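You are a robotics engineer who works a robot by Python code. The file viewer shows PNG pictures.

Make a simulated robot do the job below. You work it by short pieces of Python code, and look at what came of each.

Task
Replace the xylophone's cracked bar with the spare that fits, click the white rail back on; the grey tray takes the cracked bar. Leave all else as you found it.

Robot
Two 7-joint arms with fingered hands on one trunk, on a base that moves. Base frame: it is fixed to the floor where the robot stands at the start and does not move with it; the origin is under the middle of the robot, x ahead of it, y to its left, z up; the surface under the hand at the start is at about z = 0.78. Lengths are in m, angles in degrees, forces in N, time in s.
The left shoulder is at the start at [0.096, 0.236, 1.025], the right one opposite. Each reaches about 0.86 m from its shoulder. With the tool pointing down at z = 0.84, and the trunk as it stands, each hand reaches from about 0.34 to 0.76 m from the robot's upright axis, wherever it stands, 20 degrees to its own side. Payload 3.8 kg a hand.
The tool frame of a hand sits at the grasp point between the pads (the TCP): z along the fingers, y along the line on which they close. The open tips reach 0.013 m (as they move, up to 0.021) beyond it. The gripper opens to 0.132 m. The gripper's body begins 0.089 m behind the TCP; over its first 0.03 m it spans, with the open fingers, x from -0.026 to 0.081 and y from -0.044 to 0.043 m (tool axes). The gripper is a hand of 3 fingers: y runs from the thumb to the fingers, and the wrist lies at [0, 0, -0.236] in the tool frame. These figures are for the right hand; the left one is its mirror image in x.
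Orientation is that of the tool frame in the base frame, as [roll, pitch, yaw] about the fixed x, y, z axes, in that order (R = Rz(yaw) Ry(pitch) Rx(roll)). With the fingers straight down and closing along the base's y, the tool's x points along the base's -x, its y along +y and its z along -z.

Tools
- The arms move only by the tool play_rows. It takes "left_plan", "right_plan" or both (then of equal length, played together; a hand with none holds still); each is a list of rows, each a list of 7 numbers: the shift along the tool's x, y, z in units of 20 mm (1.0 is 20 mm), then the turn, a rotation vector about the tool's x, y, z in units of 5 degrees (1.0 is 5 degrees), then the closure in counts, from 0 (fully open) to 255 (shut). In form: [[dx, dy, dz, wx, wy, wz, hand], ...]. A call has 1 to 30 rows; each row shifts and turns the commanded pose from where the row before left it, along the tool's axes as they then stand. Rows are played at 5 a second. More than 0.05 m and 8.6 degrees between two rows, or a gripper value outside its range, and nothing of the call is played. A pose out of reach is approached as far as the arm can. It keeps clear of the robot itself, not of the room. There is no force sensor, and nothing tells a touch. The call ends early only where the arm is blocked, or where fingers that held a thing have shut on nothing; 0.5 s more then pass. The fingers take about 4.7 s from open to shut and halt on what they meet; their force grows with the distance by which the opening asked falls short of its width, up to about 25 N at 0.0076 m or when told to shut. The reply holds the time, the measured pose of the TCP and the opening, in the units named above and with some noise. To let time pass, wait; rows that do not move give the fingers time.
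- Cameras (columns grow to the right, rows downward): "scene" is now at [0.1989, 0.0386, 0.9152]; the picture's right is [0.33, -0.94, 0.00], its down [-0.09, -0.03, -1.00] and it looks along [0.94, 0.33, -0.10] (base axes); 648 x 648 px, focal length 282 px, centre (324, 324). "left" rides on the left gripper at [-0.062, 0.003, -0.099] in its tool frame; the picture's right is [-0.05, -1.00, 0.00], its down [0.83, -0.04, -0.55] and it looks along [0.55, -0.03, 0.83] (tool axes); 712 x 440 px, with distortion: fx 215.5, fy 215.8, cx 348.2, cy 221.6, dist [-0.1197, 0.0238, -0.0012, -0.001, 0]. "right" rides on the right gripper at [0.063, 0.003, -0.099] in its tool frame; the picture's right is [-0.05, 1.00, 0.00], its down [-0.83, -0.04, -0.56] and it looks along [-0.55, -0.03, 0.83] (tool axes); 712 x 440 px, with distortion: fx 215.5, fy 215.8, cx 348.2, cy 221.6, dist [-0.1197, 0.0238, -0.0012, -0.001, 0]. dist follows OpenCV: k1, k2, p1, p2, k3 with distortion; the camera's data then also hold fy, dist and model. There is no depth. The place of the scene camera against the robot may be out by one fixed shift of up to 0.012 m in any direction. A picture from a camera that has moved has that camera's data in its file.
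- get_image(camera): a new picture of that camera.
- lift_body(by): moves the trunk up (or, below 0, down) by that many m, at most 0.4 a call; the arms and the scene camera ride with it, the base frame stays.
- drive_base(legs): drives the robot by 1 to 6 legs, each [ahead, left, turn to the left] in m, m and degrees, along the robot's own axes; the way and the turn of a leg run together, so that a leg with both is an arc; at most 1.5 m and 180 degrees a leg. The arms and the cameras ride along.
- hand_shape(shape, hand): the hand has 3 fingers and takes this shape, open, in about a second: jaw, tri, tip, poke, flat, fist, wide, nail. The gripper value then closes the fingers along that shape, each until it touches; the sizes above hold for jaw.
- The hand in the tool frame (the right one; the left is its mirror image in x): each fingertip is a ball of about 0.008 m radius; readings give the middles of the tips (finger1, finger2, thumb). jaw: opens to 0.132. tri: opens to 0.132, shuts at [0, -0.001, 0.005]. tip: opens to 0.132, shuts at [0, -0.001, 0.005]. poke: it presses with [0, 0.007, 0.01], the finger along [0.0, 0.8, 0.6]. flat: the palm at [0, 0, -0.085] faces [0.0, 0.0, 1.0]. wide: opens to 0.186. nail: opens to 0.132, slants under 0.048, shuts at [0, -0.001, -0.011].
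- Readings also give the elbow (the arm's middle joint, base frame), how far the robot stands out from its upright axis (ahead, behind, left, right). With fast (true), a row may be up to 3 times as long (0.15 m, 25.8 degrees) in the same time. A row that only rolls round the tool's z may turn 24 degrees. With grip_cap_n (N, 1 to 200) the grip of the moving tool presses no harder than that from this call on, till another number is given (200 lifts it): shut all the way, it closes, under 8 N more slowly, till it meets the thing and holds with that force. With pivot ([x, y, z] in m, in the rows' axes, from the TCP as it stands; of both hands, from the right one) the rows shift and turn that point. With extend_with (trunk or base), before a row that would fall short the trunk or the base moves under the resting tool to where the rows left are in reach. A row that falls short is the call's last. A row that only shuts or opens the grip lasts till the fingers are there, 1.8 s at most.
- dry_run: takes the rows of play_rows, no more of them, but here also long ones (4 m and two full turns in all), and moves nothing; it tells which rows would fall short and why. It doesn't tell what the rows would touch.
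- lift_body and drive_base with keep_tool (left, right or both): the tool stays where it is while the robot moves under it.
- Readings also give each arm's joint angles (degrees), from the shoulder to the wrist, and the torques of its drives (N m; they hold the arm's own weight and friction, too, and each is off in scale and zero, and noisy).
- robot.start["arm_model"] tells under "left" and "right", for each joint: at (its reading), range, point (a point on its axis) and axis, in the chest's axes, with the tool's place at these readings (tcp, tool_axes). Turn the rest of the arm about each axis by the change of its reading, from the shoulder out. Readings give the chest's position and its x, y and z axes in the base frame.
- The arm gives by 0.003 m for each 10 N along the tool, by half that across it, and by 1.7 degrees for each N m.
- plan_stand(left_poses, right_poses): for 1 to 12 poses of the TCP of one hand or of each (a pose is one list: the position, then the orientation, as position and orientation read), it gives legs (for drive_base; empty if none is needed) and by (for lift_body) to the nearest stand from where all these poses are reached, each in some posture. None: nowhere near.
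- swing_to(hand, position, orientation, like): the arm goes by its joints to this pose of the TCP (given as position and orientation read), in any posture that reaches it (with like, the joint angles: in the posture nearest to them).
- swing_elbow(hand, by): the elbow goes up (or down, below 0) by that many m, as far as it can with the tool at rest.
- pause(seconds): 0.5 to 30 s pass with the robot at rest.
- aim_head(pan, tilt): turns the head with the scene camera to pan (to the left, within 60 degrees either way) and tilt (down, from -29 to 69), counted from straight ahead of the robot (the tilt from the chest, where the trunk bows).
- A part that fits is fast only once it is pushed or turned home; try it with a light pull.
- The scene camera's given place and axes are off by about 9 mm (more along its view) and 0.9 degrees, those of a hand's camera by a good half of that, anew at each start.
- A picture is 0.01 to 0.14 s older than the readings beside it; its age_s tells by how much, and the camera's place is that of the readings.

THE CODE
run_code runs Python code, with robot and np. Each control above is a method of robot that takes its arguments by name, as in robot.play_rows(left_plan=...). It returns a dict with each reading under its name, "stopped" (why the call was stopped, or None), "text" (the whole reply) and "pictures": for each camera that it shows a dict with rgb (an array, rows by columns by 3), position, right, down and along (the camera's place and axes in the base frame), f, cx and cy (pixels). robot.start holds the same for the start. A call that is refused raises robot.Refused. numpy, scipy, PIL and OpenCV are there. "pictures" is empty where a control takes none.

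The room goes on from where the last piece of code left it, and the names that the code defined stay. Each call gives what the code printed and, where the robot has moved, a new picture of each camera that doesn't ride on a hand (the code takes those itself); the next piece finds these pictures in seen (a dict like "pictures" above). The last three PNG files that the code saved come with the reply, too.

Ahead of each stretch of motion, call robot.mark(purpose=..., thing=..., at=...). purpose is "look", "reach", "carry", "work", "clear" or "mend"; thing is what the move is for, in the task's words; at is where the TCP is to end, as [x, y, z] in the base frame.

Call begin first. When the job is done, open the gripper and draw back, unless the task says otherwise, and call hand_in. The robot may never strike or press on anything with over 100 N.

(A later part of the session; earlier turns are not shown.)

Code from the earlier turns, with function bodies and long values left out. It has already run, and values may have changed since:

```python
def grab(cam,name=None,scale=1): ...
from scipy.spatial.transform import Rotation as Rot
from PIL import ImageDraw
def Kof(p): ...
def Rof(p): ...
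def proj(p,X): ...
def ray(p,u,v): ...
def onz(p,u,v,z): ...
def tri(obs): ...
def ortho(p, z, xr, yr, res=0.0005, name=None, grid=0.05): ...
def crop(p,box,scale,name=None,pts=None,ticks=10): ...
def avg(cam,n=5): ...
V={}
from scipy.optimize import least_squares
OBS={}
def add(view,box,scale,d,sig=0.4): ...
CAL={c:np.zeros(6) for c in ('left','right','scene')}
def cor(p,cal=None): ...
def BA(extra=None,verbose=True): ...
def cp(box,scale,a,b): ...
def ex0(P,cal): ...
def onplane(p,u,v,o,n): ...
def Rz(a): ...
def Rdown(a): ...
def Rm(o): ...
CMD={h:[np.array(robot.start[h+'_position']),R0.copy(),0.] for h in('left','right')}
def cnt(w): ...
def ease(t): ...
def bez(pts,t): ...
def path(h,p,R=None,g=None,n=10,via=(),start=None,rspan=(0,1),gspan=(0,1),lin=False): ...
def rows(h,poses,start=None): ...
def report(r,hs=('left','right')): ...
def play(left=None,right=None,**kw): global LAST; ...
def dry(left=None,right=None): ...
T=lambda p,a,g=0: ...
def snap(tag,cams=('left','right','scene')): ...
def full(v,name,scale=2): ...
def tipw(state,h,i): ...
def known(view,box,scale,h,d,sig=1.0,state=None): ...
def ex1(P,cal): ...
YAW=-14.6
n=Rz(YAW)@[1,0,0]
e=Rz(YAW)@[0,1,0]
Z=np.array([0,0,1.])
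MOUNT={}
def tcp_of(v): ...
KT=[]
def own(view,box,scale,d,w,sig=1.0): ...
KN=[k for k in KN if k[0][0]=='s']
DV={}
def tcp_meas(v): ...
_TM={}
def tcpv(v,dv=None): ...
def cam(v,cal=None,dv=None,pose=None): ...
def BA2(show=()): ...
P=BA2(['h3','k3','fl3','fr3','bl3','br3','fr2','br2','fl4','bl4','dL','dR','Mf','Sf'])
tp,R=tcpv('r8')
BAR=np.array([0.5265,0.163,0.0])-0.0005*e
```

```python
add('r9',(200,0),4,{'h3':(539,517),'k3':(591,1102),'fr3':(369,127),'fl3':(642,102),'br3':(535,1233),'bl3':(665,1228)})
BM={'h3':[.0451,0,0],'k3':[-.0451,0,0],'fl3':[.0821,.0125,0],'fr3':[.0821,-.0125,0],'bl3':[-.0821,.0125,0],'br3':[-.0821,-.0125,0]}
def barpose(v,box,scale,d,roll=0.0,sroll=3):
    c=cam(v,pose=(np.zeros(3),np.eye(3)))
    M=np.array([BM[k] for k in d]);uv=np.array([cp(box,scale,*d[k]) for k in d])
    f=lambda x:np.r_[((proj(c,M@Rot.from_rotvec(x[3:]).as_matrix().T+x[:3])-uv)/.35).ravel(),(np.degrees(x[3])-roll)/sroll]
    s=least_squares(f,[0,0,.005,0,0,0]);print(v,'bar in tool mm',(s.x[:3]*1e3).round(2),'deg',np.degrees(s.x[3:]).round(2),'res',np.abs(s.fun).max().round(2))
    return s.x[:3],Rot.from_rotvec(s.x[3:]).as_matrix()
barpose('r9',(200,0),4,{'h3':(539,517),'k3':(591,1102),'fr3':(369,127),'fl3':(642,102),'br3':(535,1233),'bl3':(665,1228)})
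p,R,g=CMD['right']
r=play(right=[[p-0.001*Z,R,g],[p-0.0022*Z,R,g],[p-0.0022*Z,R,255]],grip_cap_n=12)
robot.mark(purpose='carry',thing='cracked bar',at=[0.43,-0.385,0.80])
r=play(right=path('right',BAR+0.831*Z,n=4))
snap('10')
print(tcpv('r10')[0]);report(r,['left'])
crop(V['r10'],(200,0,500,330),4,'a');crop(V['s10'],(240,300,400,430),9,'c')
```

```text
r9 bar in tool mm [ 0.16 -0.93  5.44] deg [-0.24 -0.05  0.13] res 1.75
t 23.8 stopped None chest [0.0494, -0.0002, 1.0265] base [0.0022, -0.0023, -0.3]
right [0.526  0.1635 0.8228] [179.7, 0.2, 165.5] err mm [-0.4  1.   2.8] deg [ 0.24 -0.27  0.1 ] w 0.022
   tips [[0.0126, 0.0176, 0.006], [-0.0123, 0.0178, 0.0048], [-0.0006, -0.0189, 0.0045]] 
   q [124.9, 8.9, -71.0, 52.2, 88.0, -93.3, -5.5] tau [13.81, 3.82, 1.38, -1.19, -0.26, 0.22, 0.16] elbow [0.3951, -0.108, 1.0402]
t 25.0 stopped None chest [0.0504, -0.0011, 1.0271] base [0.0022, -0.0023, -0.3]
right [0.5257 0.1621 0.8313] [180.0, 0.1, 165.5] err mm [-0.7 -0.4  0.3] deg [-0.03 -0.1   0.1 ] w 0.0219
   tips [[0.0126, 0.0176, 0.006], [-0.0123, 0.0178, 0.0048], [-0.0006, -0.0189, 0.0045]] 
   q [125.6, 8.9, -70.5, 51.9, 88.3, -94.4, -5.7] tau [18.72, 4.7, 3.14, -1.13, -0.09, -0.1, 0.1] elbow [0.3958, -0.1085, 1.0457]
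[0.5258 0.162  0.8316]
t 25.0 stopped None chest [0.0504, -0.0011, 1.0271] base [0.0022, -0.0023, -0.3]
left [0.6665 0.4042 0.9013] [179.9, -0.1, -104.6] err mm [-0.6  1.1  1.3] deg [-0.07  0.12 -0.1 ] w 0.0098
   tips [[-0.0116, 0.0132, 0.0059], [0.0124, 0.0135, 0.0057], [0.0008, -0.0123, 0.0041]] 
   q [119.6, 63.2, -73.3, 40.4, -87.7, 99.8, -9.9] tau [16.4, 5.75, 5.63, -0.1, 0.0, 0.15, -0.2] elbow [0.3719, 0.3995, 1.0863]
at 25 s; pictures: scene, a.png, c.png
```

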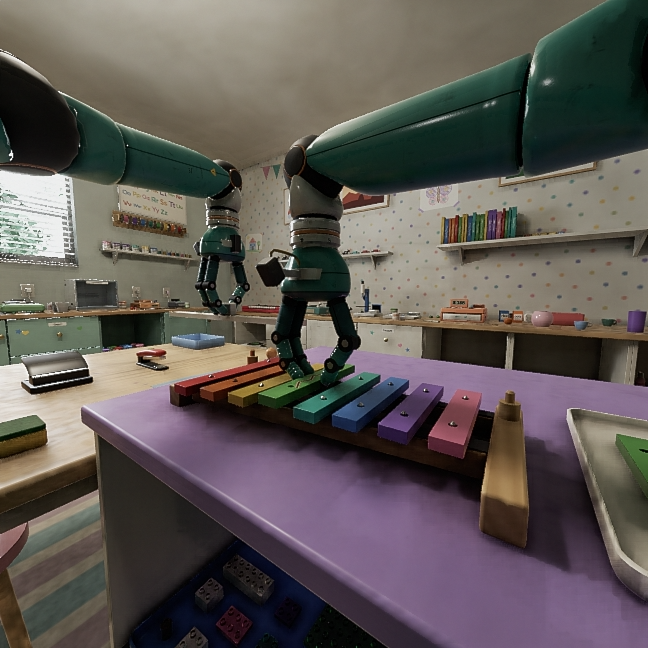

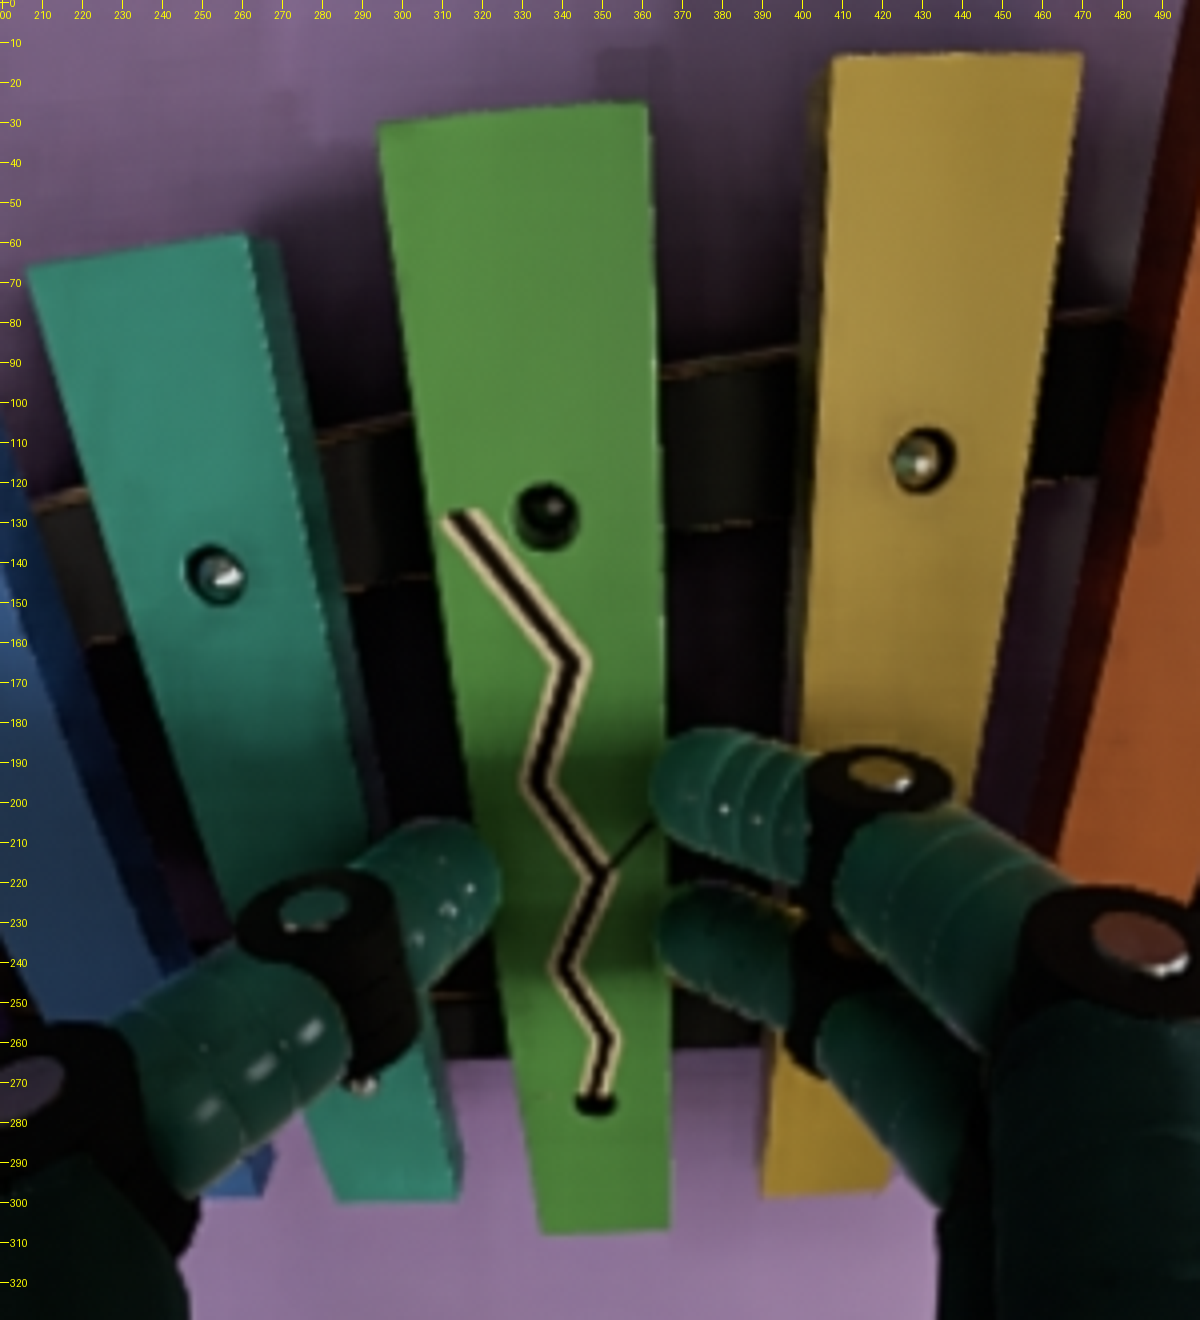

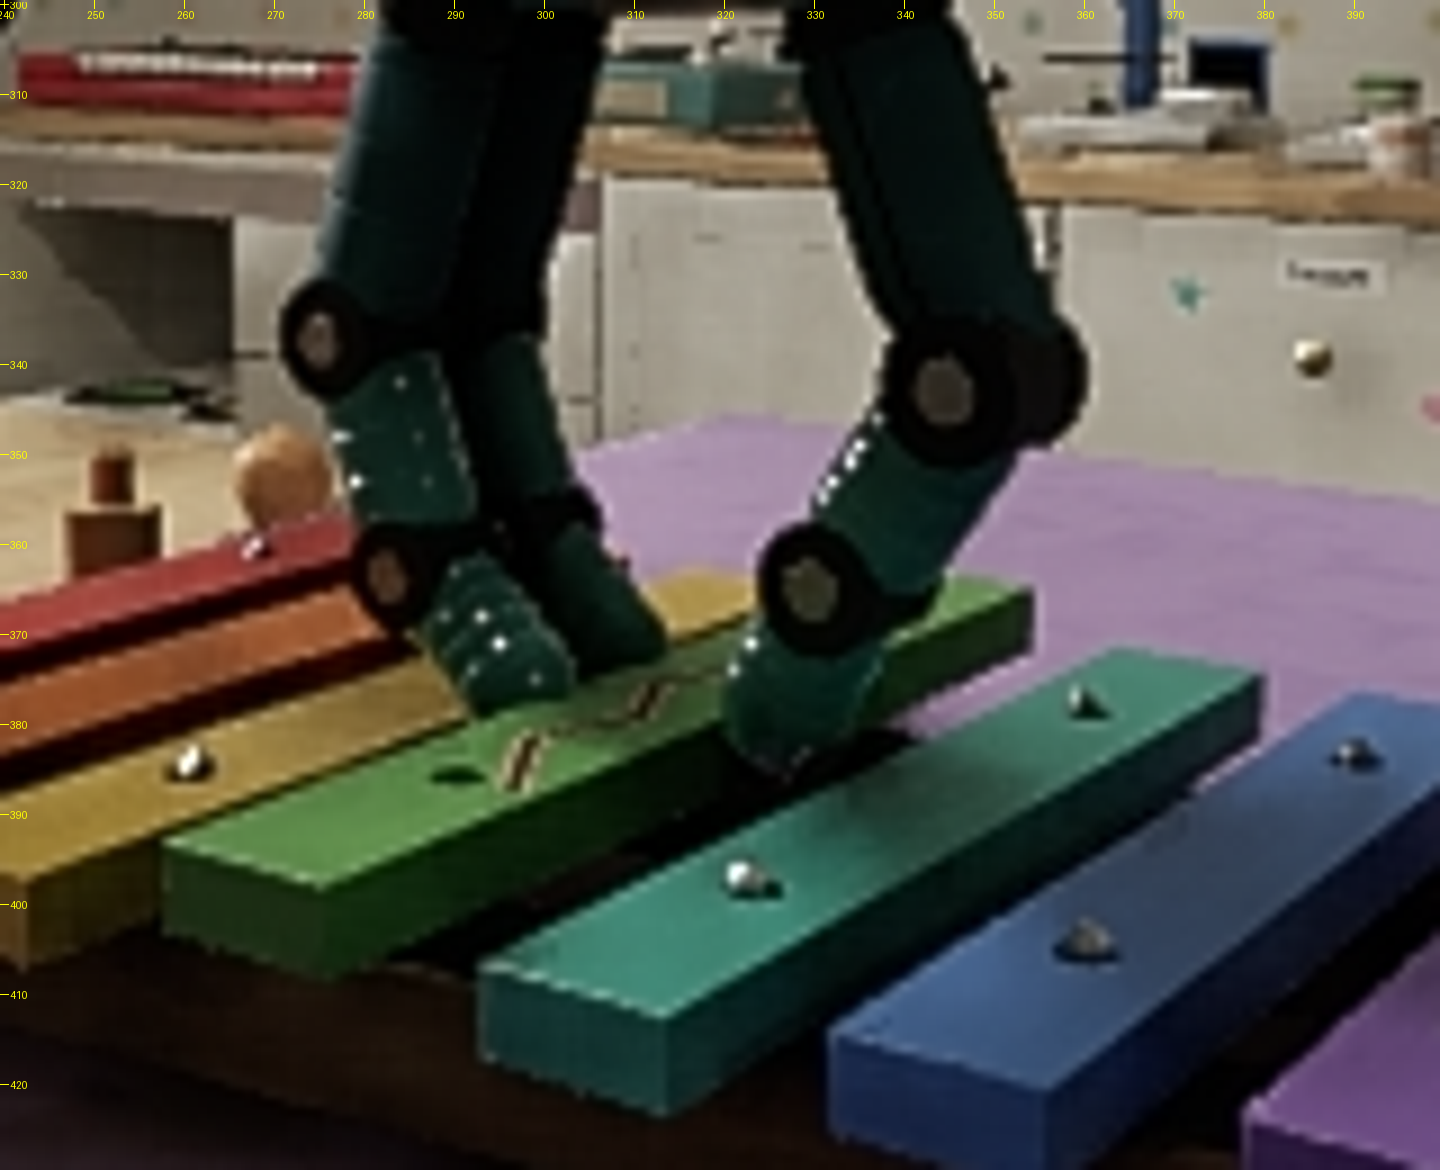

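```python
barpose('r10',(200,0),4,{'h3':(547,517),'k3':(596,1103),'fr3':(376,124),'fl3':(648,100),'br3':(540,1234),'bl3':(671,1229)})
def gam(p,g=0.6):
    q=dict(p);q['rgb']=(255*(p['rgb']/255.)**g).astype(np.uint8);return q
crop(gam(V['r0']),(0,100,200,310),6,'a')
crop(gam(V['l1']),(260,330,420,390),8,'b')
```

```text
r10 bar in tool mm [ 0.24 -0.08  5.15] deg [-0.12 -0.09  0.  ] res 1.84
at 25 s; pictures: a.png, b.png
```

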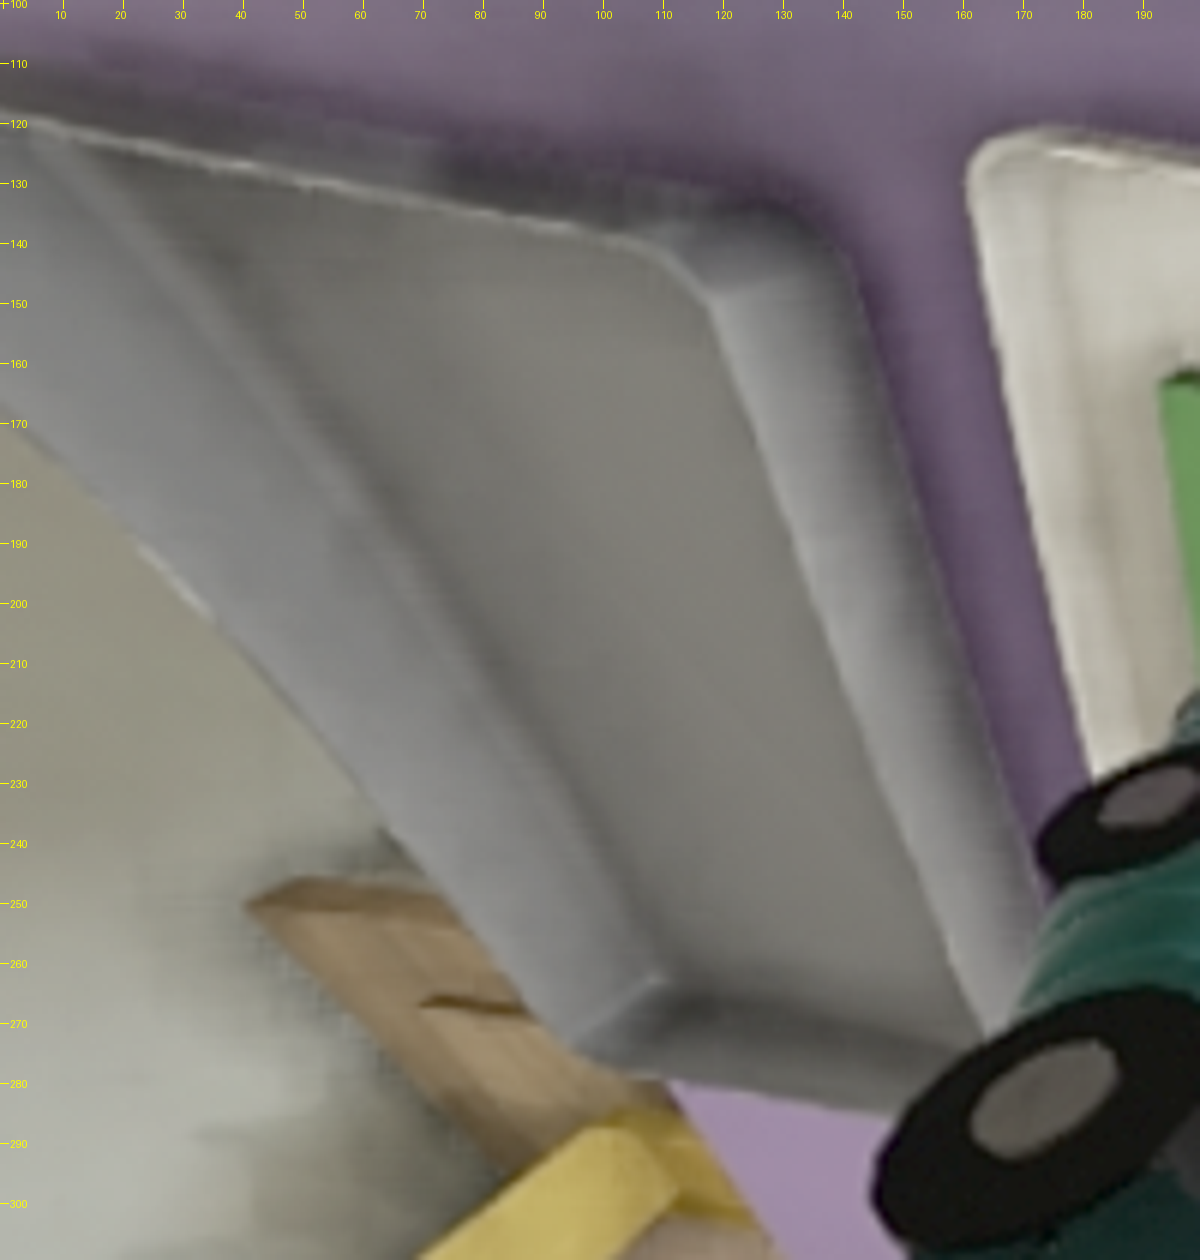

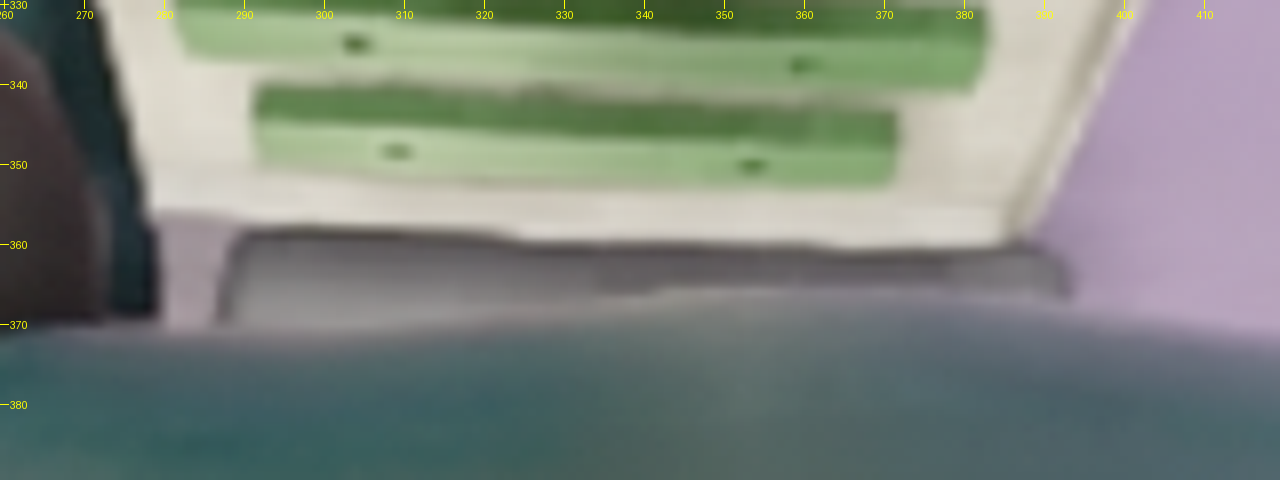

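```python
c=cam('r0')
st=lambda X:np.array([X@n,X@e,X[2]])
print('table z?',tri([(cam('s0'),*cp((160,330),4,1462,882)),(c,*cp((330,150),8,335,92))]))
for nm,q in {'bot front-left':(815,215),'bot left':(1040,830),'bot left2':(862,300),'bot front':(430,140),'floor back-right':(668,975),'floor right':(70,150)}.items():
    X=onz(c,*cp((0,100),6,*q),0.784);print(nm,X,st(X))
for z in (0.81,0.82,0.83):
    print(z)
    for nm,q in {'rim front':(300,178),'rim front2':(620,236),'rim left':(715,310),'rim left2':(985,1030),'rim back':(880,1112),'rim back2':(660,1080),'rim right':(560,1035),'rim right2':(140,545)}.items():
        X=onz(c,*cp((0,100),6,*q),z);print('  ',nm,X,st(X))
print(st(P['Mf']))
```

```text
table z? (array([ 0.3872, -0.0226,  0.7811]), [array([0., 0.]), array([0., 0.])])
bot front-left [ 0.3311 -0.2979  0.784 ] [ 0.3955 -0.2048  0.784 ]
bot left [ 0.4818 -0.327   0.784 ] [ 0.5486 -0.195   0.784 ]
bot left2 [ 0.3481 -0.2971  0.784 ] [ 0.4118 -0.1998  0.784 ]
bot front [ 0.3109 -0.3687  0.784 ] [ 0.3938 -0.2784  0.784 ]
floor back-right [ 0.53  -0.488  0.784] [ 0.6359 -0.3387  0.784 ]
floor right [ 0.3114 -0.4335  0.784 ] [ 0.4106 -0.341   0.784 ]
0.81
   rim front [ 0.3151 -0.3617  0.81  ] [ 0.3961 -0.2706  0.81  ]
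   rim front2 [ 0.3279 -0.3119  0.81  ] [ 0.3959 -0.2192  0.81  ]
   rim left [ 0.3421 -0.3019  0.81  ] [ 0.4072 -0.2059  0.81  ]
   rim left2 [ 0.5277 -0.3524  0.81  ] [ 0.5995 -0.208   0.81  ]
   rim back [ 0.5608 -0.4097  0.81  ] [ 0.646  -0.2551  0.81  ]
   rim back2 [ 0.5473 -0.4774  0.81  ] [ 0.6499 -0.324   0.81  ]
   rim right [ 0.5281 -0.4956  0.81  ] [ 0.636  -0.3464  0.81  ]
   rim right2 [ 0.3795 -0.4595  0.81  ] [ 0.4831 -0.349   0.81  ]
0.82
   rim front [ 0.3147 -0.3472  0.82  ] [ 0.3921 -0.2567  0.82  ]
   rim front2 [ 0.3269 -0.2997  0.82  ] [ 0.3919 -0.2076  0.82  ]
   rim left [ 0.3405 -0.2901  0.82  ] [ 0.4026 -0.1949  0.82  ]
   rim left2 [ 0.5175 -0.3383  0.82  ] [ 0.5861 -0.197   0.82  ]
   rim back [ 0.5491 -0.393   0.82  ] [ 0.6304 -0.2419  0.82  ]
   rim back2 [ 0.5362 -0.4576  0.82  ] [ 0.6342 -0.3076  0.82  ]
   rim right [ 0.518  -0.4749  0.82  ] [ 0.6209 -0.329   0.82  ]
   rim right2 [ 0.3761 -0.4405  0.82  ] [ 0.475  -0.3315  0.82  ]
0.83
   rim front [ 0.3143 -0.3327  0.83  ] [ 0.388  -0.2427  0.83  ]
   rim front2 [ 0.3259 -0.2875  0.83  ] [ 0.3879 -0.1961  0.83  ]
   rim left [ 0.3389 -0.2784  0.83  ] [ 0.3981 -0.184   0.83  ]
   rim left2 [ 0.5073 -0.3243  0.83  ] [ 0.5727 -0.1859  0.83  ]
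   rim back [ 0.5374 -0.3763  0.83  ] [ 0.6149 -0.2287  0.83  ]
   rim back2 [ 0.5251 -0.4378  0.83  ] [ 0.6185 -0.2913  0.83  ]
   rim right [ 0.5078 -0.4543  0.83  ] [ 0.6059 -0.3116  0.83  ]
   rim right2 [ 0.3728 -0.4215  0.83  ] [ 0.467  -0.3139  0.83  ]
[ 0.4507 -0.1174  0.7962]
at 25 s; pictures: none, as the robot has not moved
```

```python
p0=CMD['right'][0];p1=np.array([0.434,-0.396,0.838])
pr_=path('right',p1,n=23,via=[p0+.04*Z,p0+.07*Z,p0+.08*Z,p1+.08*Z])
print(np.array([q[0] for q in pr_])[:12])
t=robot.dry_run(right_plan=rows('right',pr_))['text'];print(t)
if t.startswith('every'):
    robot.mark(purpose='carry',thing='cracked bar',at=[0.434,-0.396,0.801])
    r=play(right=pr_)
    snap('11')
    full('r11','a');crop(V['s11'],(160,300,540,560),4,'c',ticks=20)
```

```text
[[ 0.5264  0.1625  0.8339]
 [ 0.5264  0.1625  0.8425]
 [ 0.5262  0.1616  0.8567]
 [ 0.5249  0.1534  0.874 ]
 [ 0.5214  0.1324  0.8858]
 [ 0.5168  0.1047  0.8925]
 [ 0.5115  0.0725  0.8967]
 [ 0.5056  0.0368  0.8993]
 [ 0.4992 -0.0016  0.9006]
 [ 0.4926 -0.042   0.901 ]
 [ 0.4857 -0.0834  0.9004]
 [ 0.4788 -0.1253  0.8989]]
every row is in reach
right fingertips at the last pose, as now bent (base frame): [[0.426, -0.375, 0.833], [0.449, -0.381, 0.833], [0.428, -0.414, 0.834]]
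t 26.1 stopped stopped in row 4 (right hand): the held thing left the tool; the commanded pose is now the measured one chest [0.0503, -0.0013, 1.0271] base [0.0022, -0.0023, -0.3]
right [0.5254 0.1553 0.867 ] [180.0, 0.1, 165.5] err mm [ 91.4 551.3  29. ] deg [-0.03 -0.1   0.1 ] w 0.0057
   tips [[0.012, 0.0112, 0.0048], [-0.0127, 0.0109, 0.0049], [-0.0003, -0.0112, 0.004]] 
   q [128.1, 10.8, -68.3, 53.4, 89.5, -97.7, -5.2] tau [18.4, 4.98, 3.21, -1.36, -0.08, -0.07, 0.1] elbow [0.3959, -0.1136, 1.0632]
time: 26.1
left_position: [0.6664, 0.404, 0.9013]
left_orientation: [179.9, -0.1, -104.6]
left_grip_width: 0.0098
left_shape: jaw
left_fingertips: [[-0.0116, 0.0132, 0.0059], [0.0124, 0.0135, 0.0057], [0.0008, -0.0123, 0.0041]]
left_joint angles: [119.6, 63.2, -73.3, 40.4, -87.7, 99.8, -9.9]
left_joint torques: [16.49, 5.62, 5.59, 0.04, -0.01, 0.17, -0.14]
left_elbow: [0.3719, 0.3995, 1.0863]
right_position: [0.5254, 0.1553, 0.867]
right_orientation: [180.0, 0.1, 165.5]
right_grip_width: 0.0057
right_shape: jaw
right_fingertips: [[0.012, 0.0112, 0.0048], [-0.0127, 0.0109, 0.0049], [-0.0003, -0.0112, 0.004]]
right_joint angles: [128.1, 10.8, -68.3, 53.4, 89.5, -97.7, -5.2]
right_joint torques: [18.4, 4.98, 3.21, -1.36, -0.08, -0.07, 0.1]
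right_elbow: [0.3959, -0.1136, 1.0632]
right joints allow a turn about the tool's z of: [170.0, -160.0]
trunk travel left (down, up): [-0.328, 0.154]
robot x, y, heading: [0.0022, -0.0023, -0.3]
stands out: [0.725, 0.283, 0.493, 0.312]
chest position: [0.0503, -0.0013, 1.0271]
chest axes: [[0.8594, 0.0001, -0.5114], [0.0, 1.0, 0.0002], [0.5114, -0.0002, 0.8594]]
head pan, tilt: [19.3, 5.6]
stopped in row 4 (right hand): the held thing left the tool; the commanded pose is now the measured one
at 26 s; pictures: scene, a.png, c.png
```

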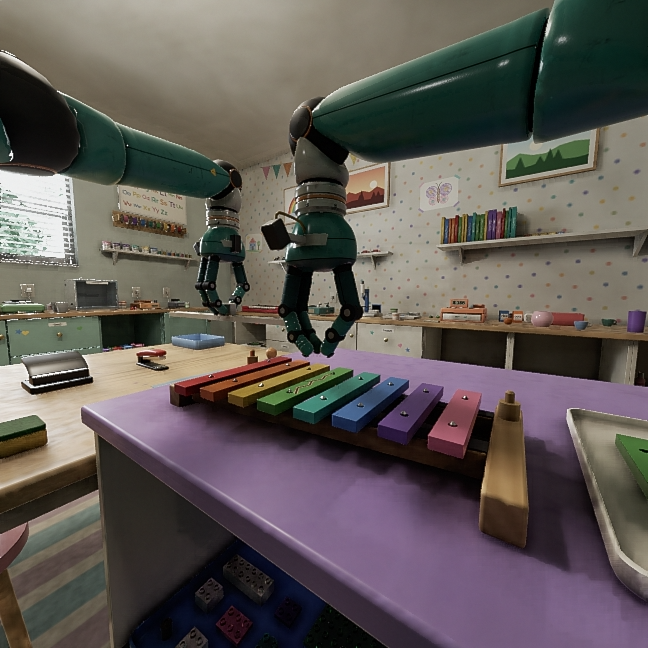

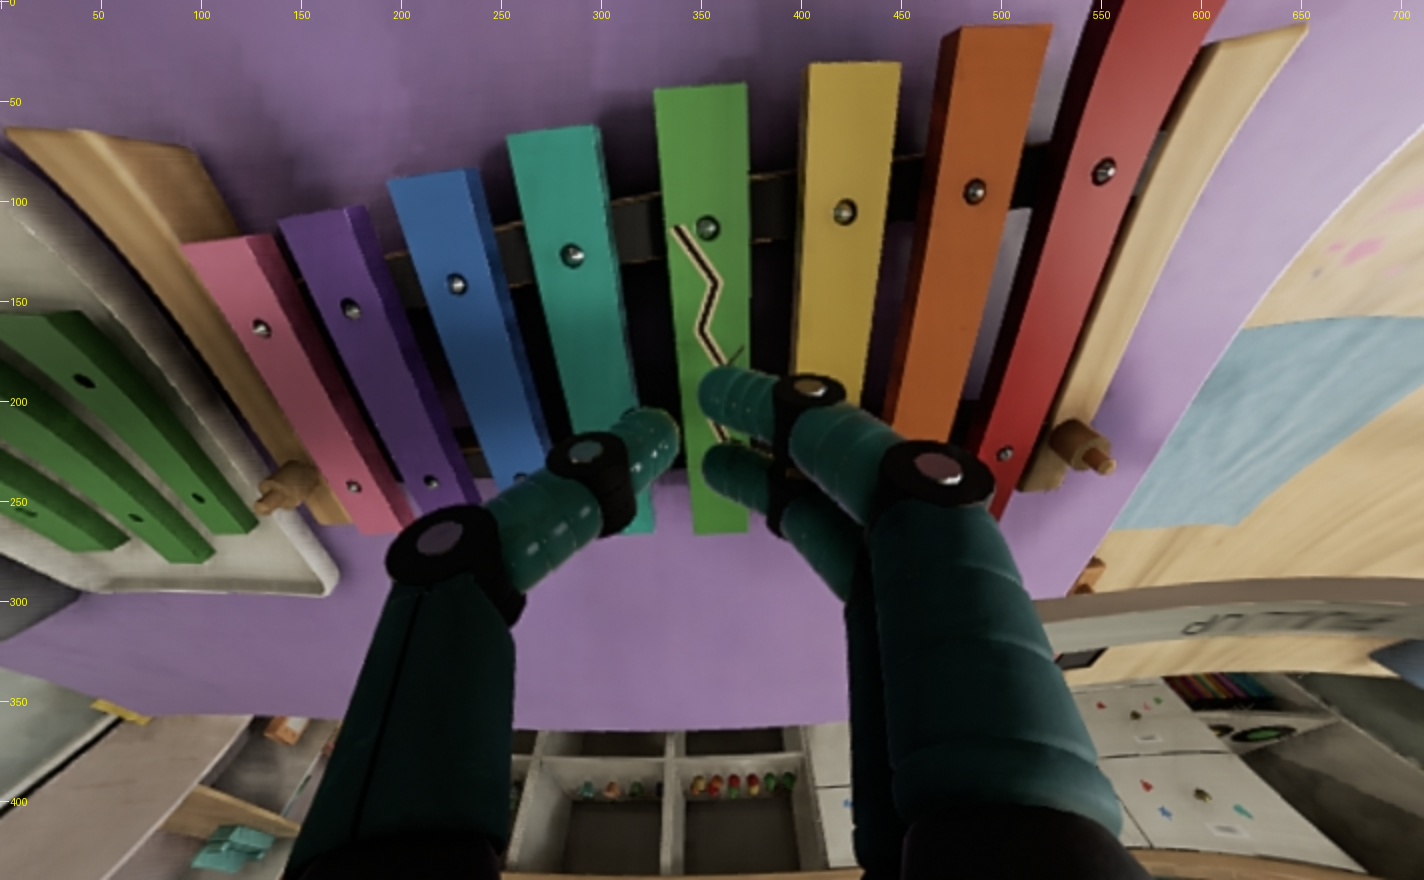

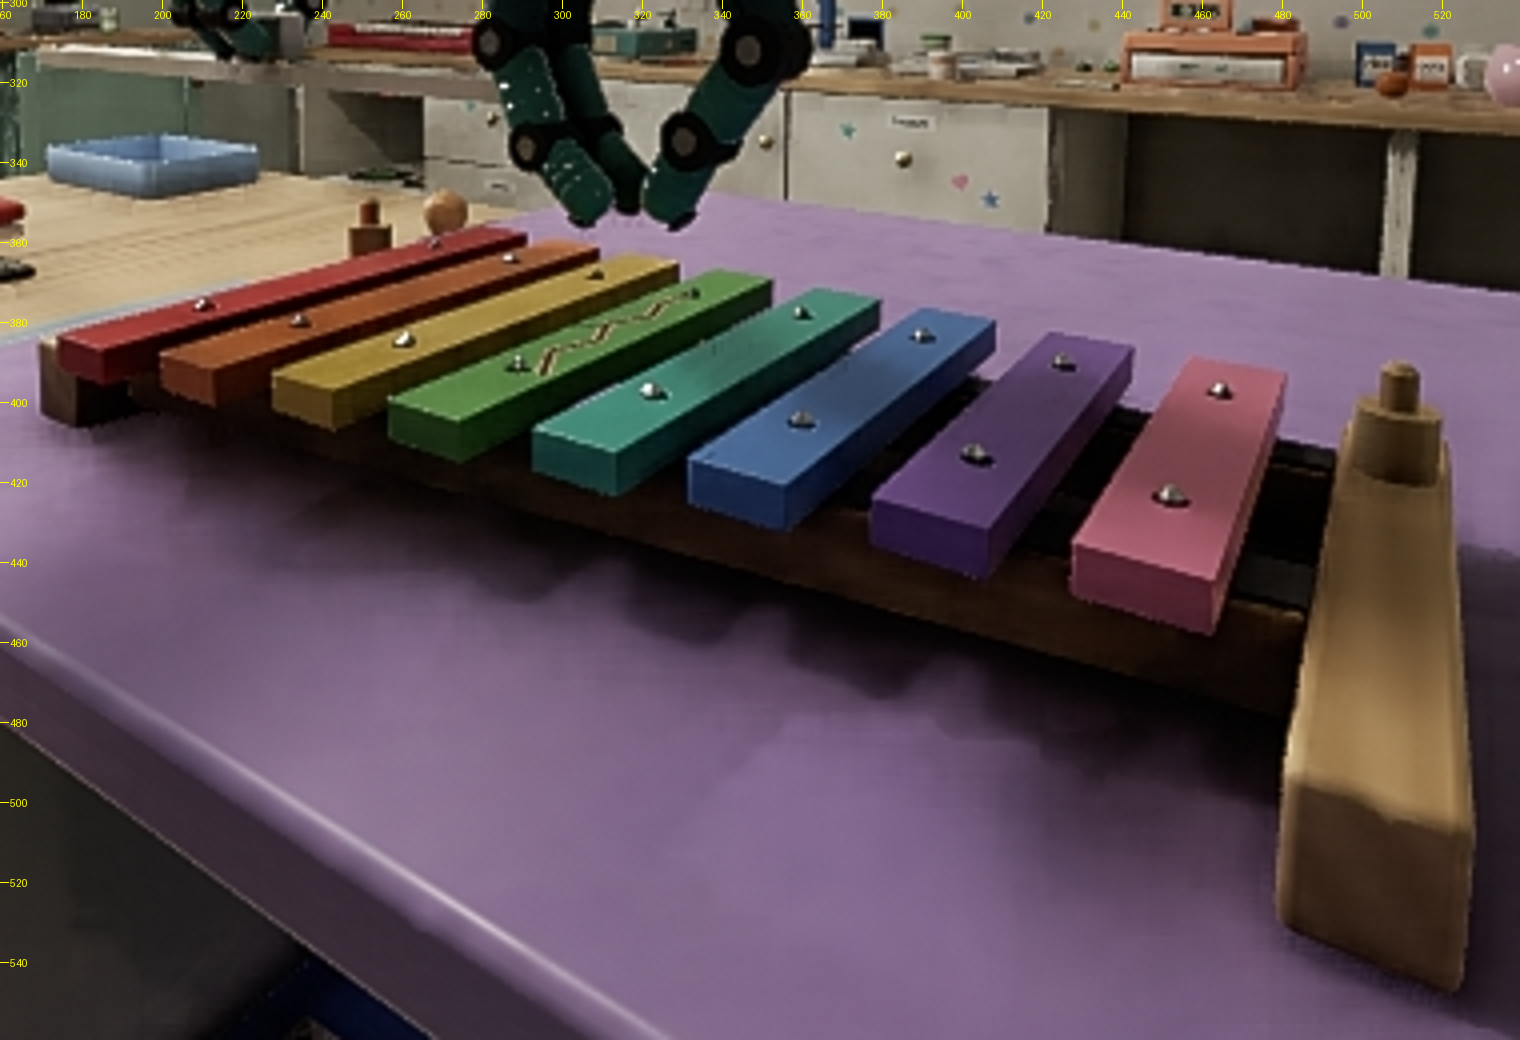

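```python
def ballpts(c,X,r):
    d=X-c['position'];d/=np.linalg.norm(d);a=np.cross(d,[0,0,1.]);a/=np.linalg.norm(a);b=np.cross(d,a)
    return proj(c,[X+r*(np.cos(t)*a+np.sin(t)*b) for t in np.linspace(0,2*np.pi,40)])
def overlay(v,box,scale,name,curves,g=0.6):
    I=crop(gam(V[v],g),box,scale,ticks=10);D=ImageDraw.Draw(I)
    for cv in curves:
        D.line([((u-box[0]+.5)*scale,(w-box[1]+.5)*scale) for u,w in cv],fill=(255,0,0))
    I.save(name+'.png')
def tips(v,w):
    tp,R=tcpv(v);return [(tp+R@np.array(q),rr) for q,rr in (([.012,w/2+.008,.0052],.008),([-.012,w/2+.008,.0052],.008),([0,-w/2-.009,.0039],.009))]
for t,w,nm,box in (('11',.0057,'a',(270,315,355,375)),('10',.021,'b',(270,345,355,405))):
    c=cam('s'+t);print(tcpv('r'+t)[0])
    cv=[ballpts(c,X,rr) for X,rr in tips('r'+t,w)]
    if t=='10':
        tp,R=tcpv('r10');cv.append(proj(c,[tp+R@(np.array(BM[k])+[0,0,.00515]) for k in('fl3','fr3','br3','bl3','fl3')]))
    overlay('s'+t,box,16,nm,cv)
c=cam('r10');overlay('r10',(270,160,430,280),9,'c',[ballpts(c,X,rr) for X,rr in tips('r10',.021)])
```

```text
[0.5257 0.1554 0.8665]
[0.5258 0.162  0.8316]
at 26 s; pictures: a.png, b.png, c.png
```

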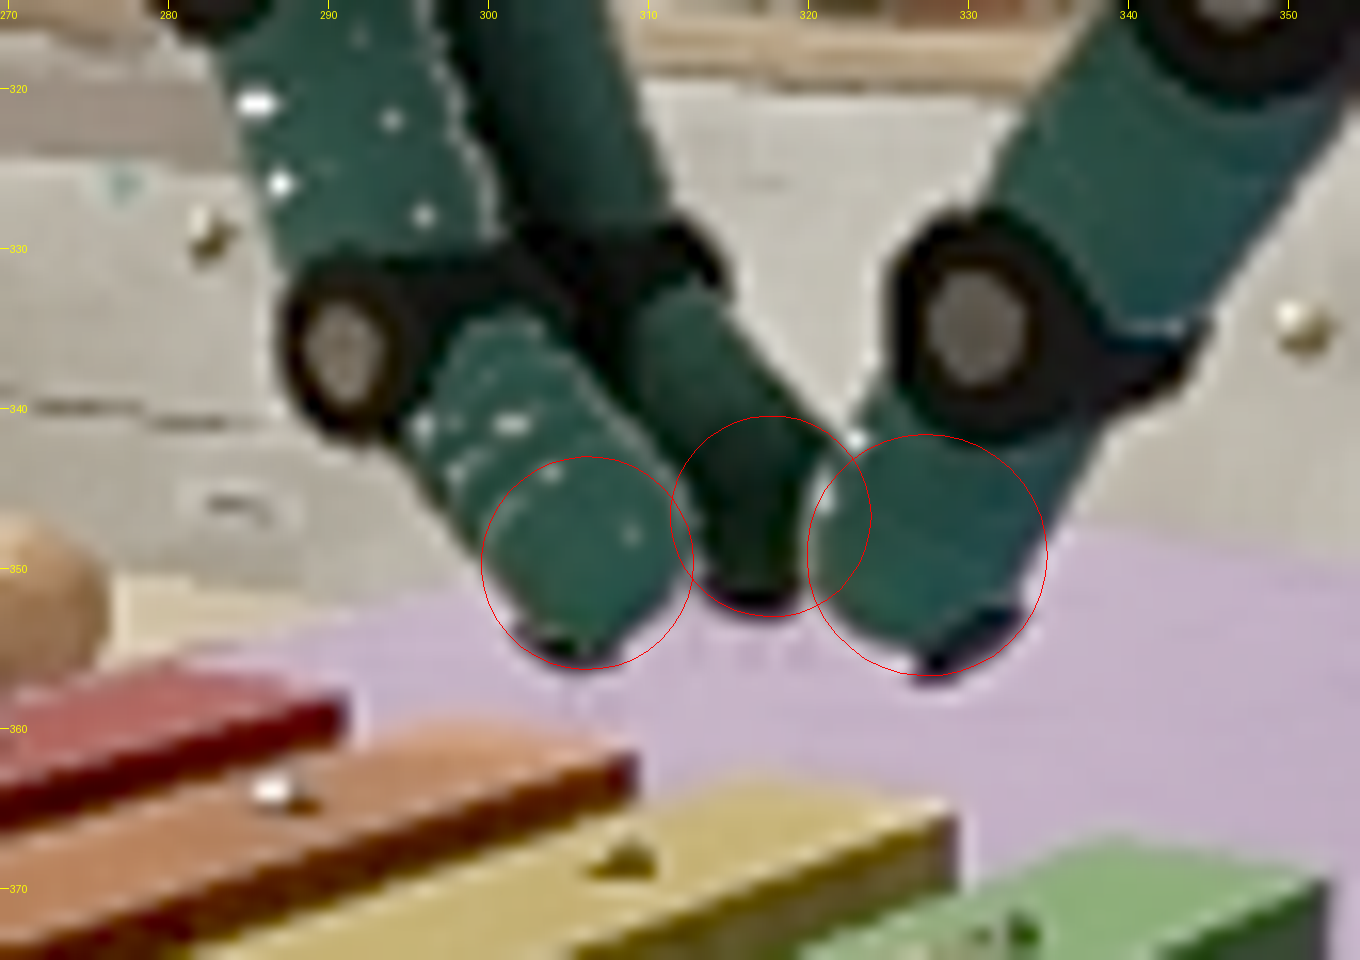

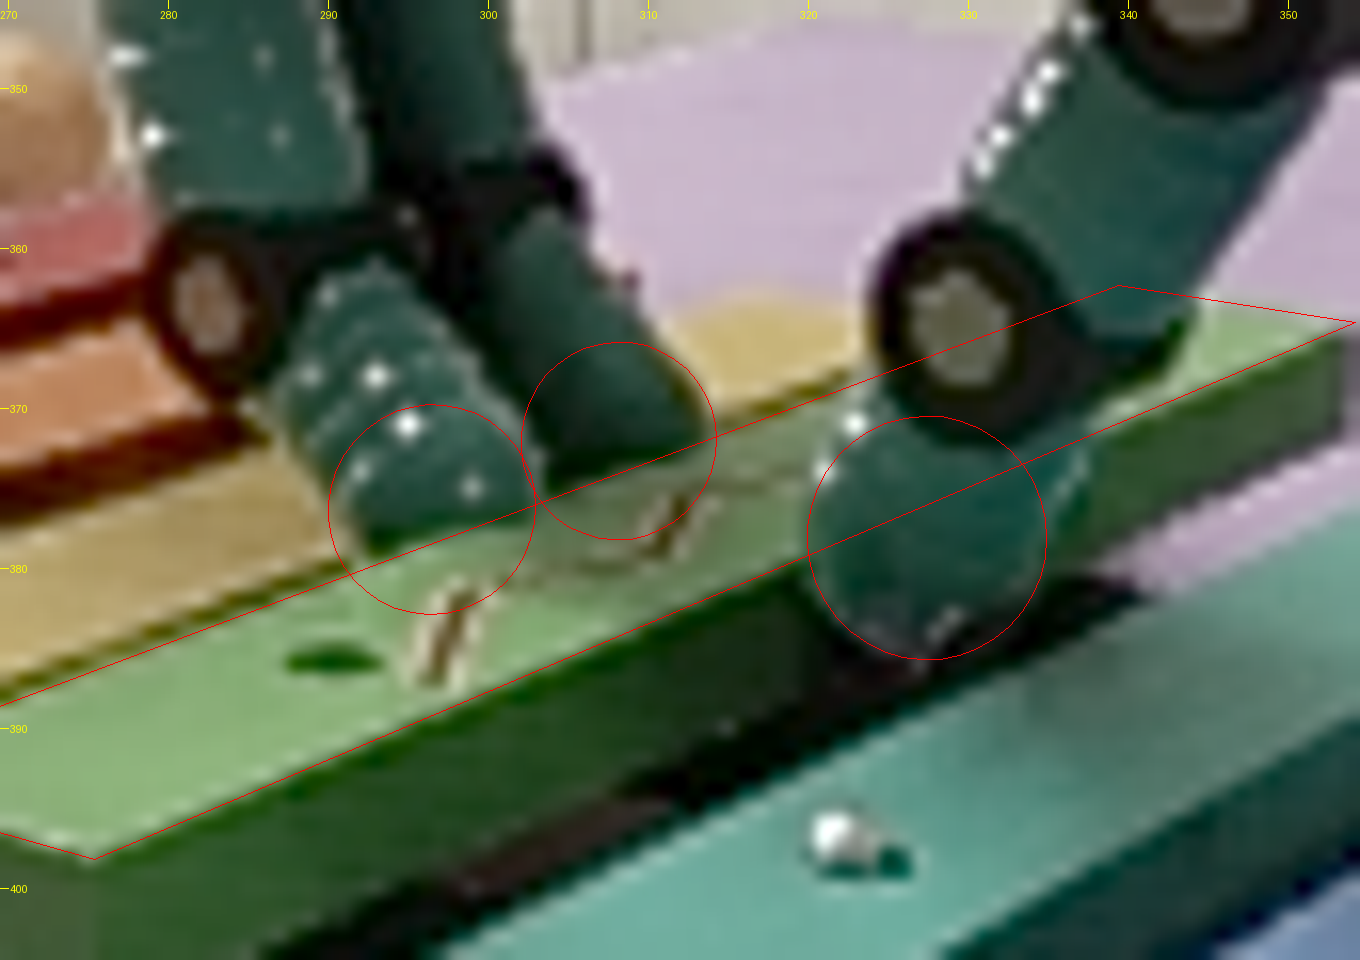

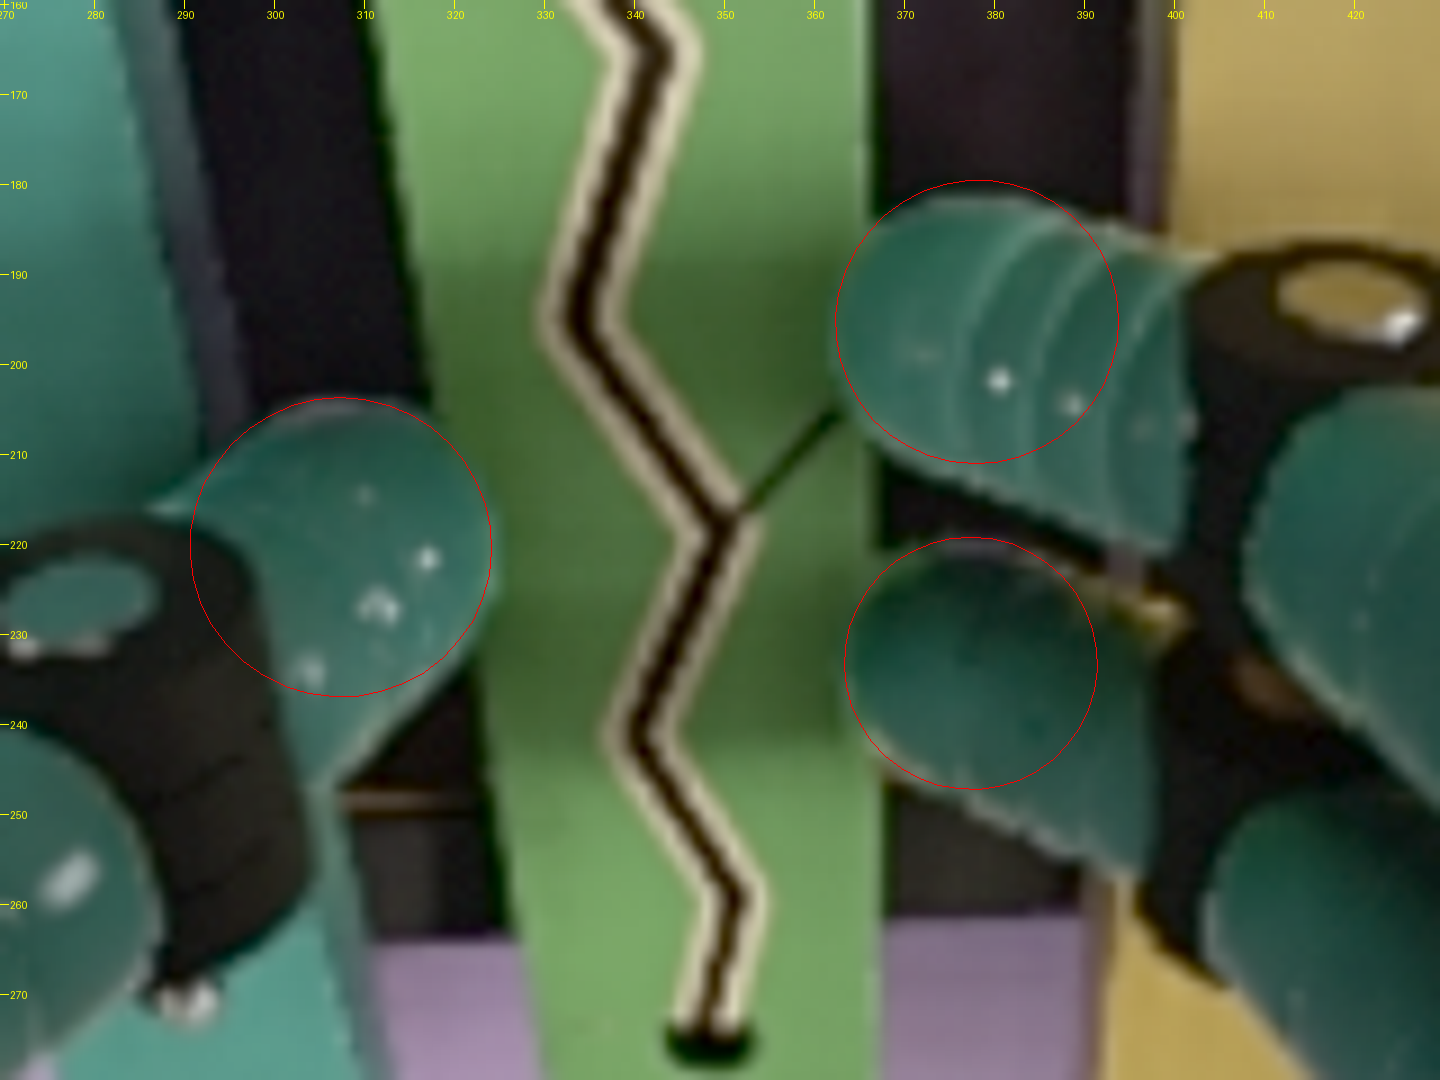

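```python
def locate(v,box,scale,d,sp=0.002):
    tp,R=tcpv(v);X=np.array([P[k] for k in d]);uv=np.array([cp(box,scale,*d[k]) for k in d])
    def f(x): return np.r_[((proj(cam(v,pose=(tp+x[:3],Rot.from_rotvec(x[3:]).as_matrix()@R)),X)-uv)/.5).ravel(),x[:3]/sp,np.degrees(x[3:])/[.1,.1,.4]]
    s=least_squares(f,np.zeros(6),x_scale=1e-3,loss='soft_l1');x=s.x
    print(v,'tcp',tp+x[:3],'shift mm',(x[:3]*1e3).round(2),'deg',np.degrees(x[3:]).round(2),'res',np.abs(s.fun).max().round(1))
    return tp+x[:3],Rot.from_rotvec(x[3:]).as_matrix()@R
tp,R=locate('r11',(0,0),2,{'h7':(261,328),'h5':(457,284),'h3':(707,228),'h1':(975,191),'h0':(1103,171),'k7':(353,486),'fr5':(387,178),'fr1':(960,27),'fl1':(1053,24)})
barpose('r11',(0,0),2,{'h3':(707,228),'fr3':(653,89),'fl3':(747,82),'br3':(694,535),'bl3':(748,532)})
CMD['right']=[(tp+tcpv('r11')[0])/2,Rdown(YAW+0.05),cnt(.0057)]
Rg=Rot.from_rotvec(n*np.radians(1.5)).as_matrix()@Rdown(YAW)
BAR=np.array([0.5258,0.1632,0.])
robot.mark(purpose='mend',thing='cracked bar',at=[0.526,0.163,0.823])
a=path('right',BAR+0.8135*Z,Rg,cnt(.0232),n=11,via=[BAR+0.862*Z,BAR+0.855*Z,BAR+0.85*Z],rspan=(0,.4),gspan=(0,.25))
print(np.array([q[0] for q in a]))
r=play(right=a)
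snap('12',('right','scene'));print(tcpv('r12')[0])
crop(V['r12'],(200,0,500,330),4,'a');crop(V['s12'],(240,300,400,430),9,'c')
```

```text
r11 tcp [0.525  0.1548 0.8676] shift mm [-0.69 -0.52  1.15] deg [ 0.04  0.02 -0.06] res 2.6
r11 bar in tool mm [ 1.34  8.63 47.85] deg [-0.04 -0.09 -0.11] res 0.82
[[0.5254 0.1561 0.8664]
 [0.5255 0.1586 0.8643]
 [0.5257 0.1613 0.8599]
 [0.5258 0.1627 0.8533]
 [0.5258 0.1631 0.8456]
 [0.5258 0.1632 0.8376]
 [0.5258 0.1632 0.8299]
 [0.5258 0.1632 0.8232]
 [0.5258 0.1632 0.818 ]
 [0.5258 0.1632 0.8146]
 [0.5258 0.1632 0.8135]]
t 28.8 stopped None chest [0.0495, -0.0005, 1.0275] base [0.0022, -0.0023, -0.3]
right [0.5255 0.164  0.8221] [178.0, 0.1, 165.5] err mm [-0.3  0.8  8.6] deg [ 0.46 -0.22  0.1 ] w 0.0234
   tips [[0.0122, 0.0175, 0.0044], [-0.0122, 0.0176, 0.0062], [0.0, -0.0201, 0.004]] 
   q [123.5, 9.9, -69.1, 54.6, 86.2, -92.8, -4.6] tau [9.56, 2.29, -0.31, -1.21, -0.16, 0.16, 0.18] elbow [0.3969, -0.1165, 1.0363]
[0.526  0.1634 0.8225]
at 29 s; pictures: scene, a.png, c.png
```

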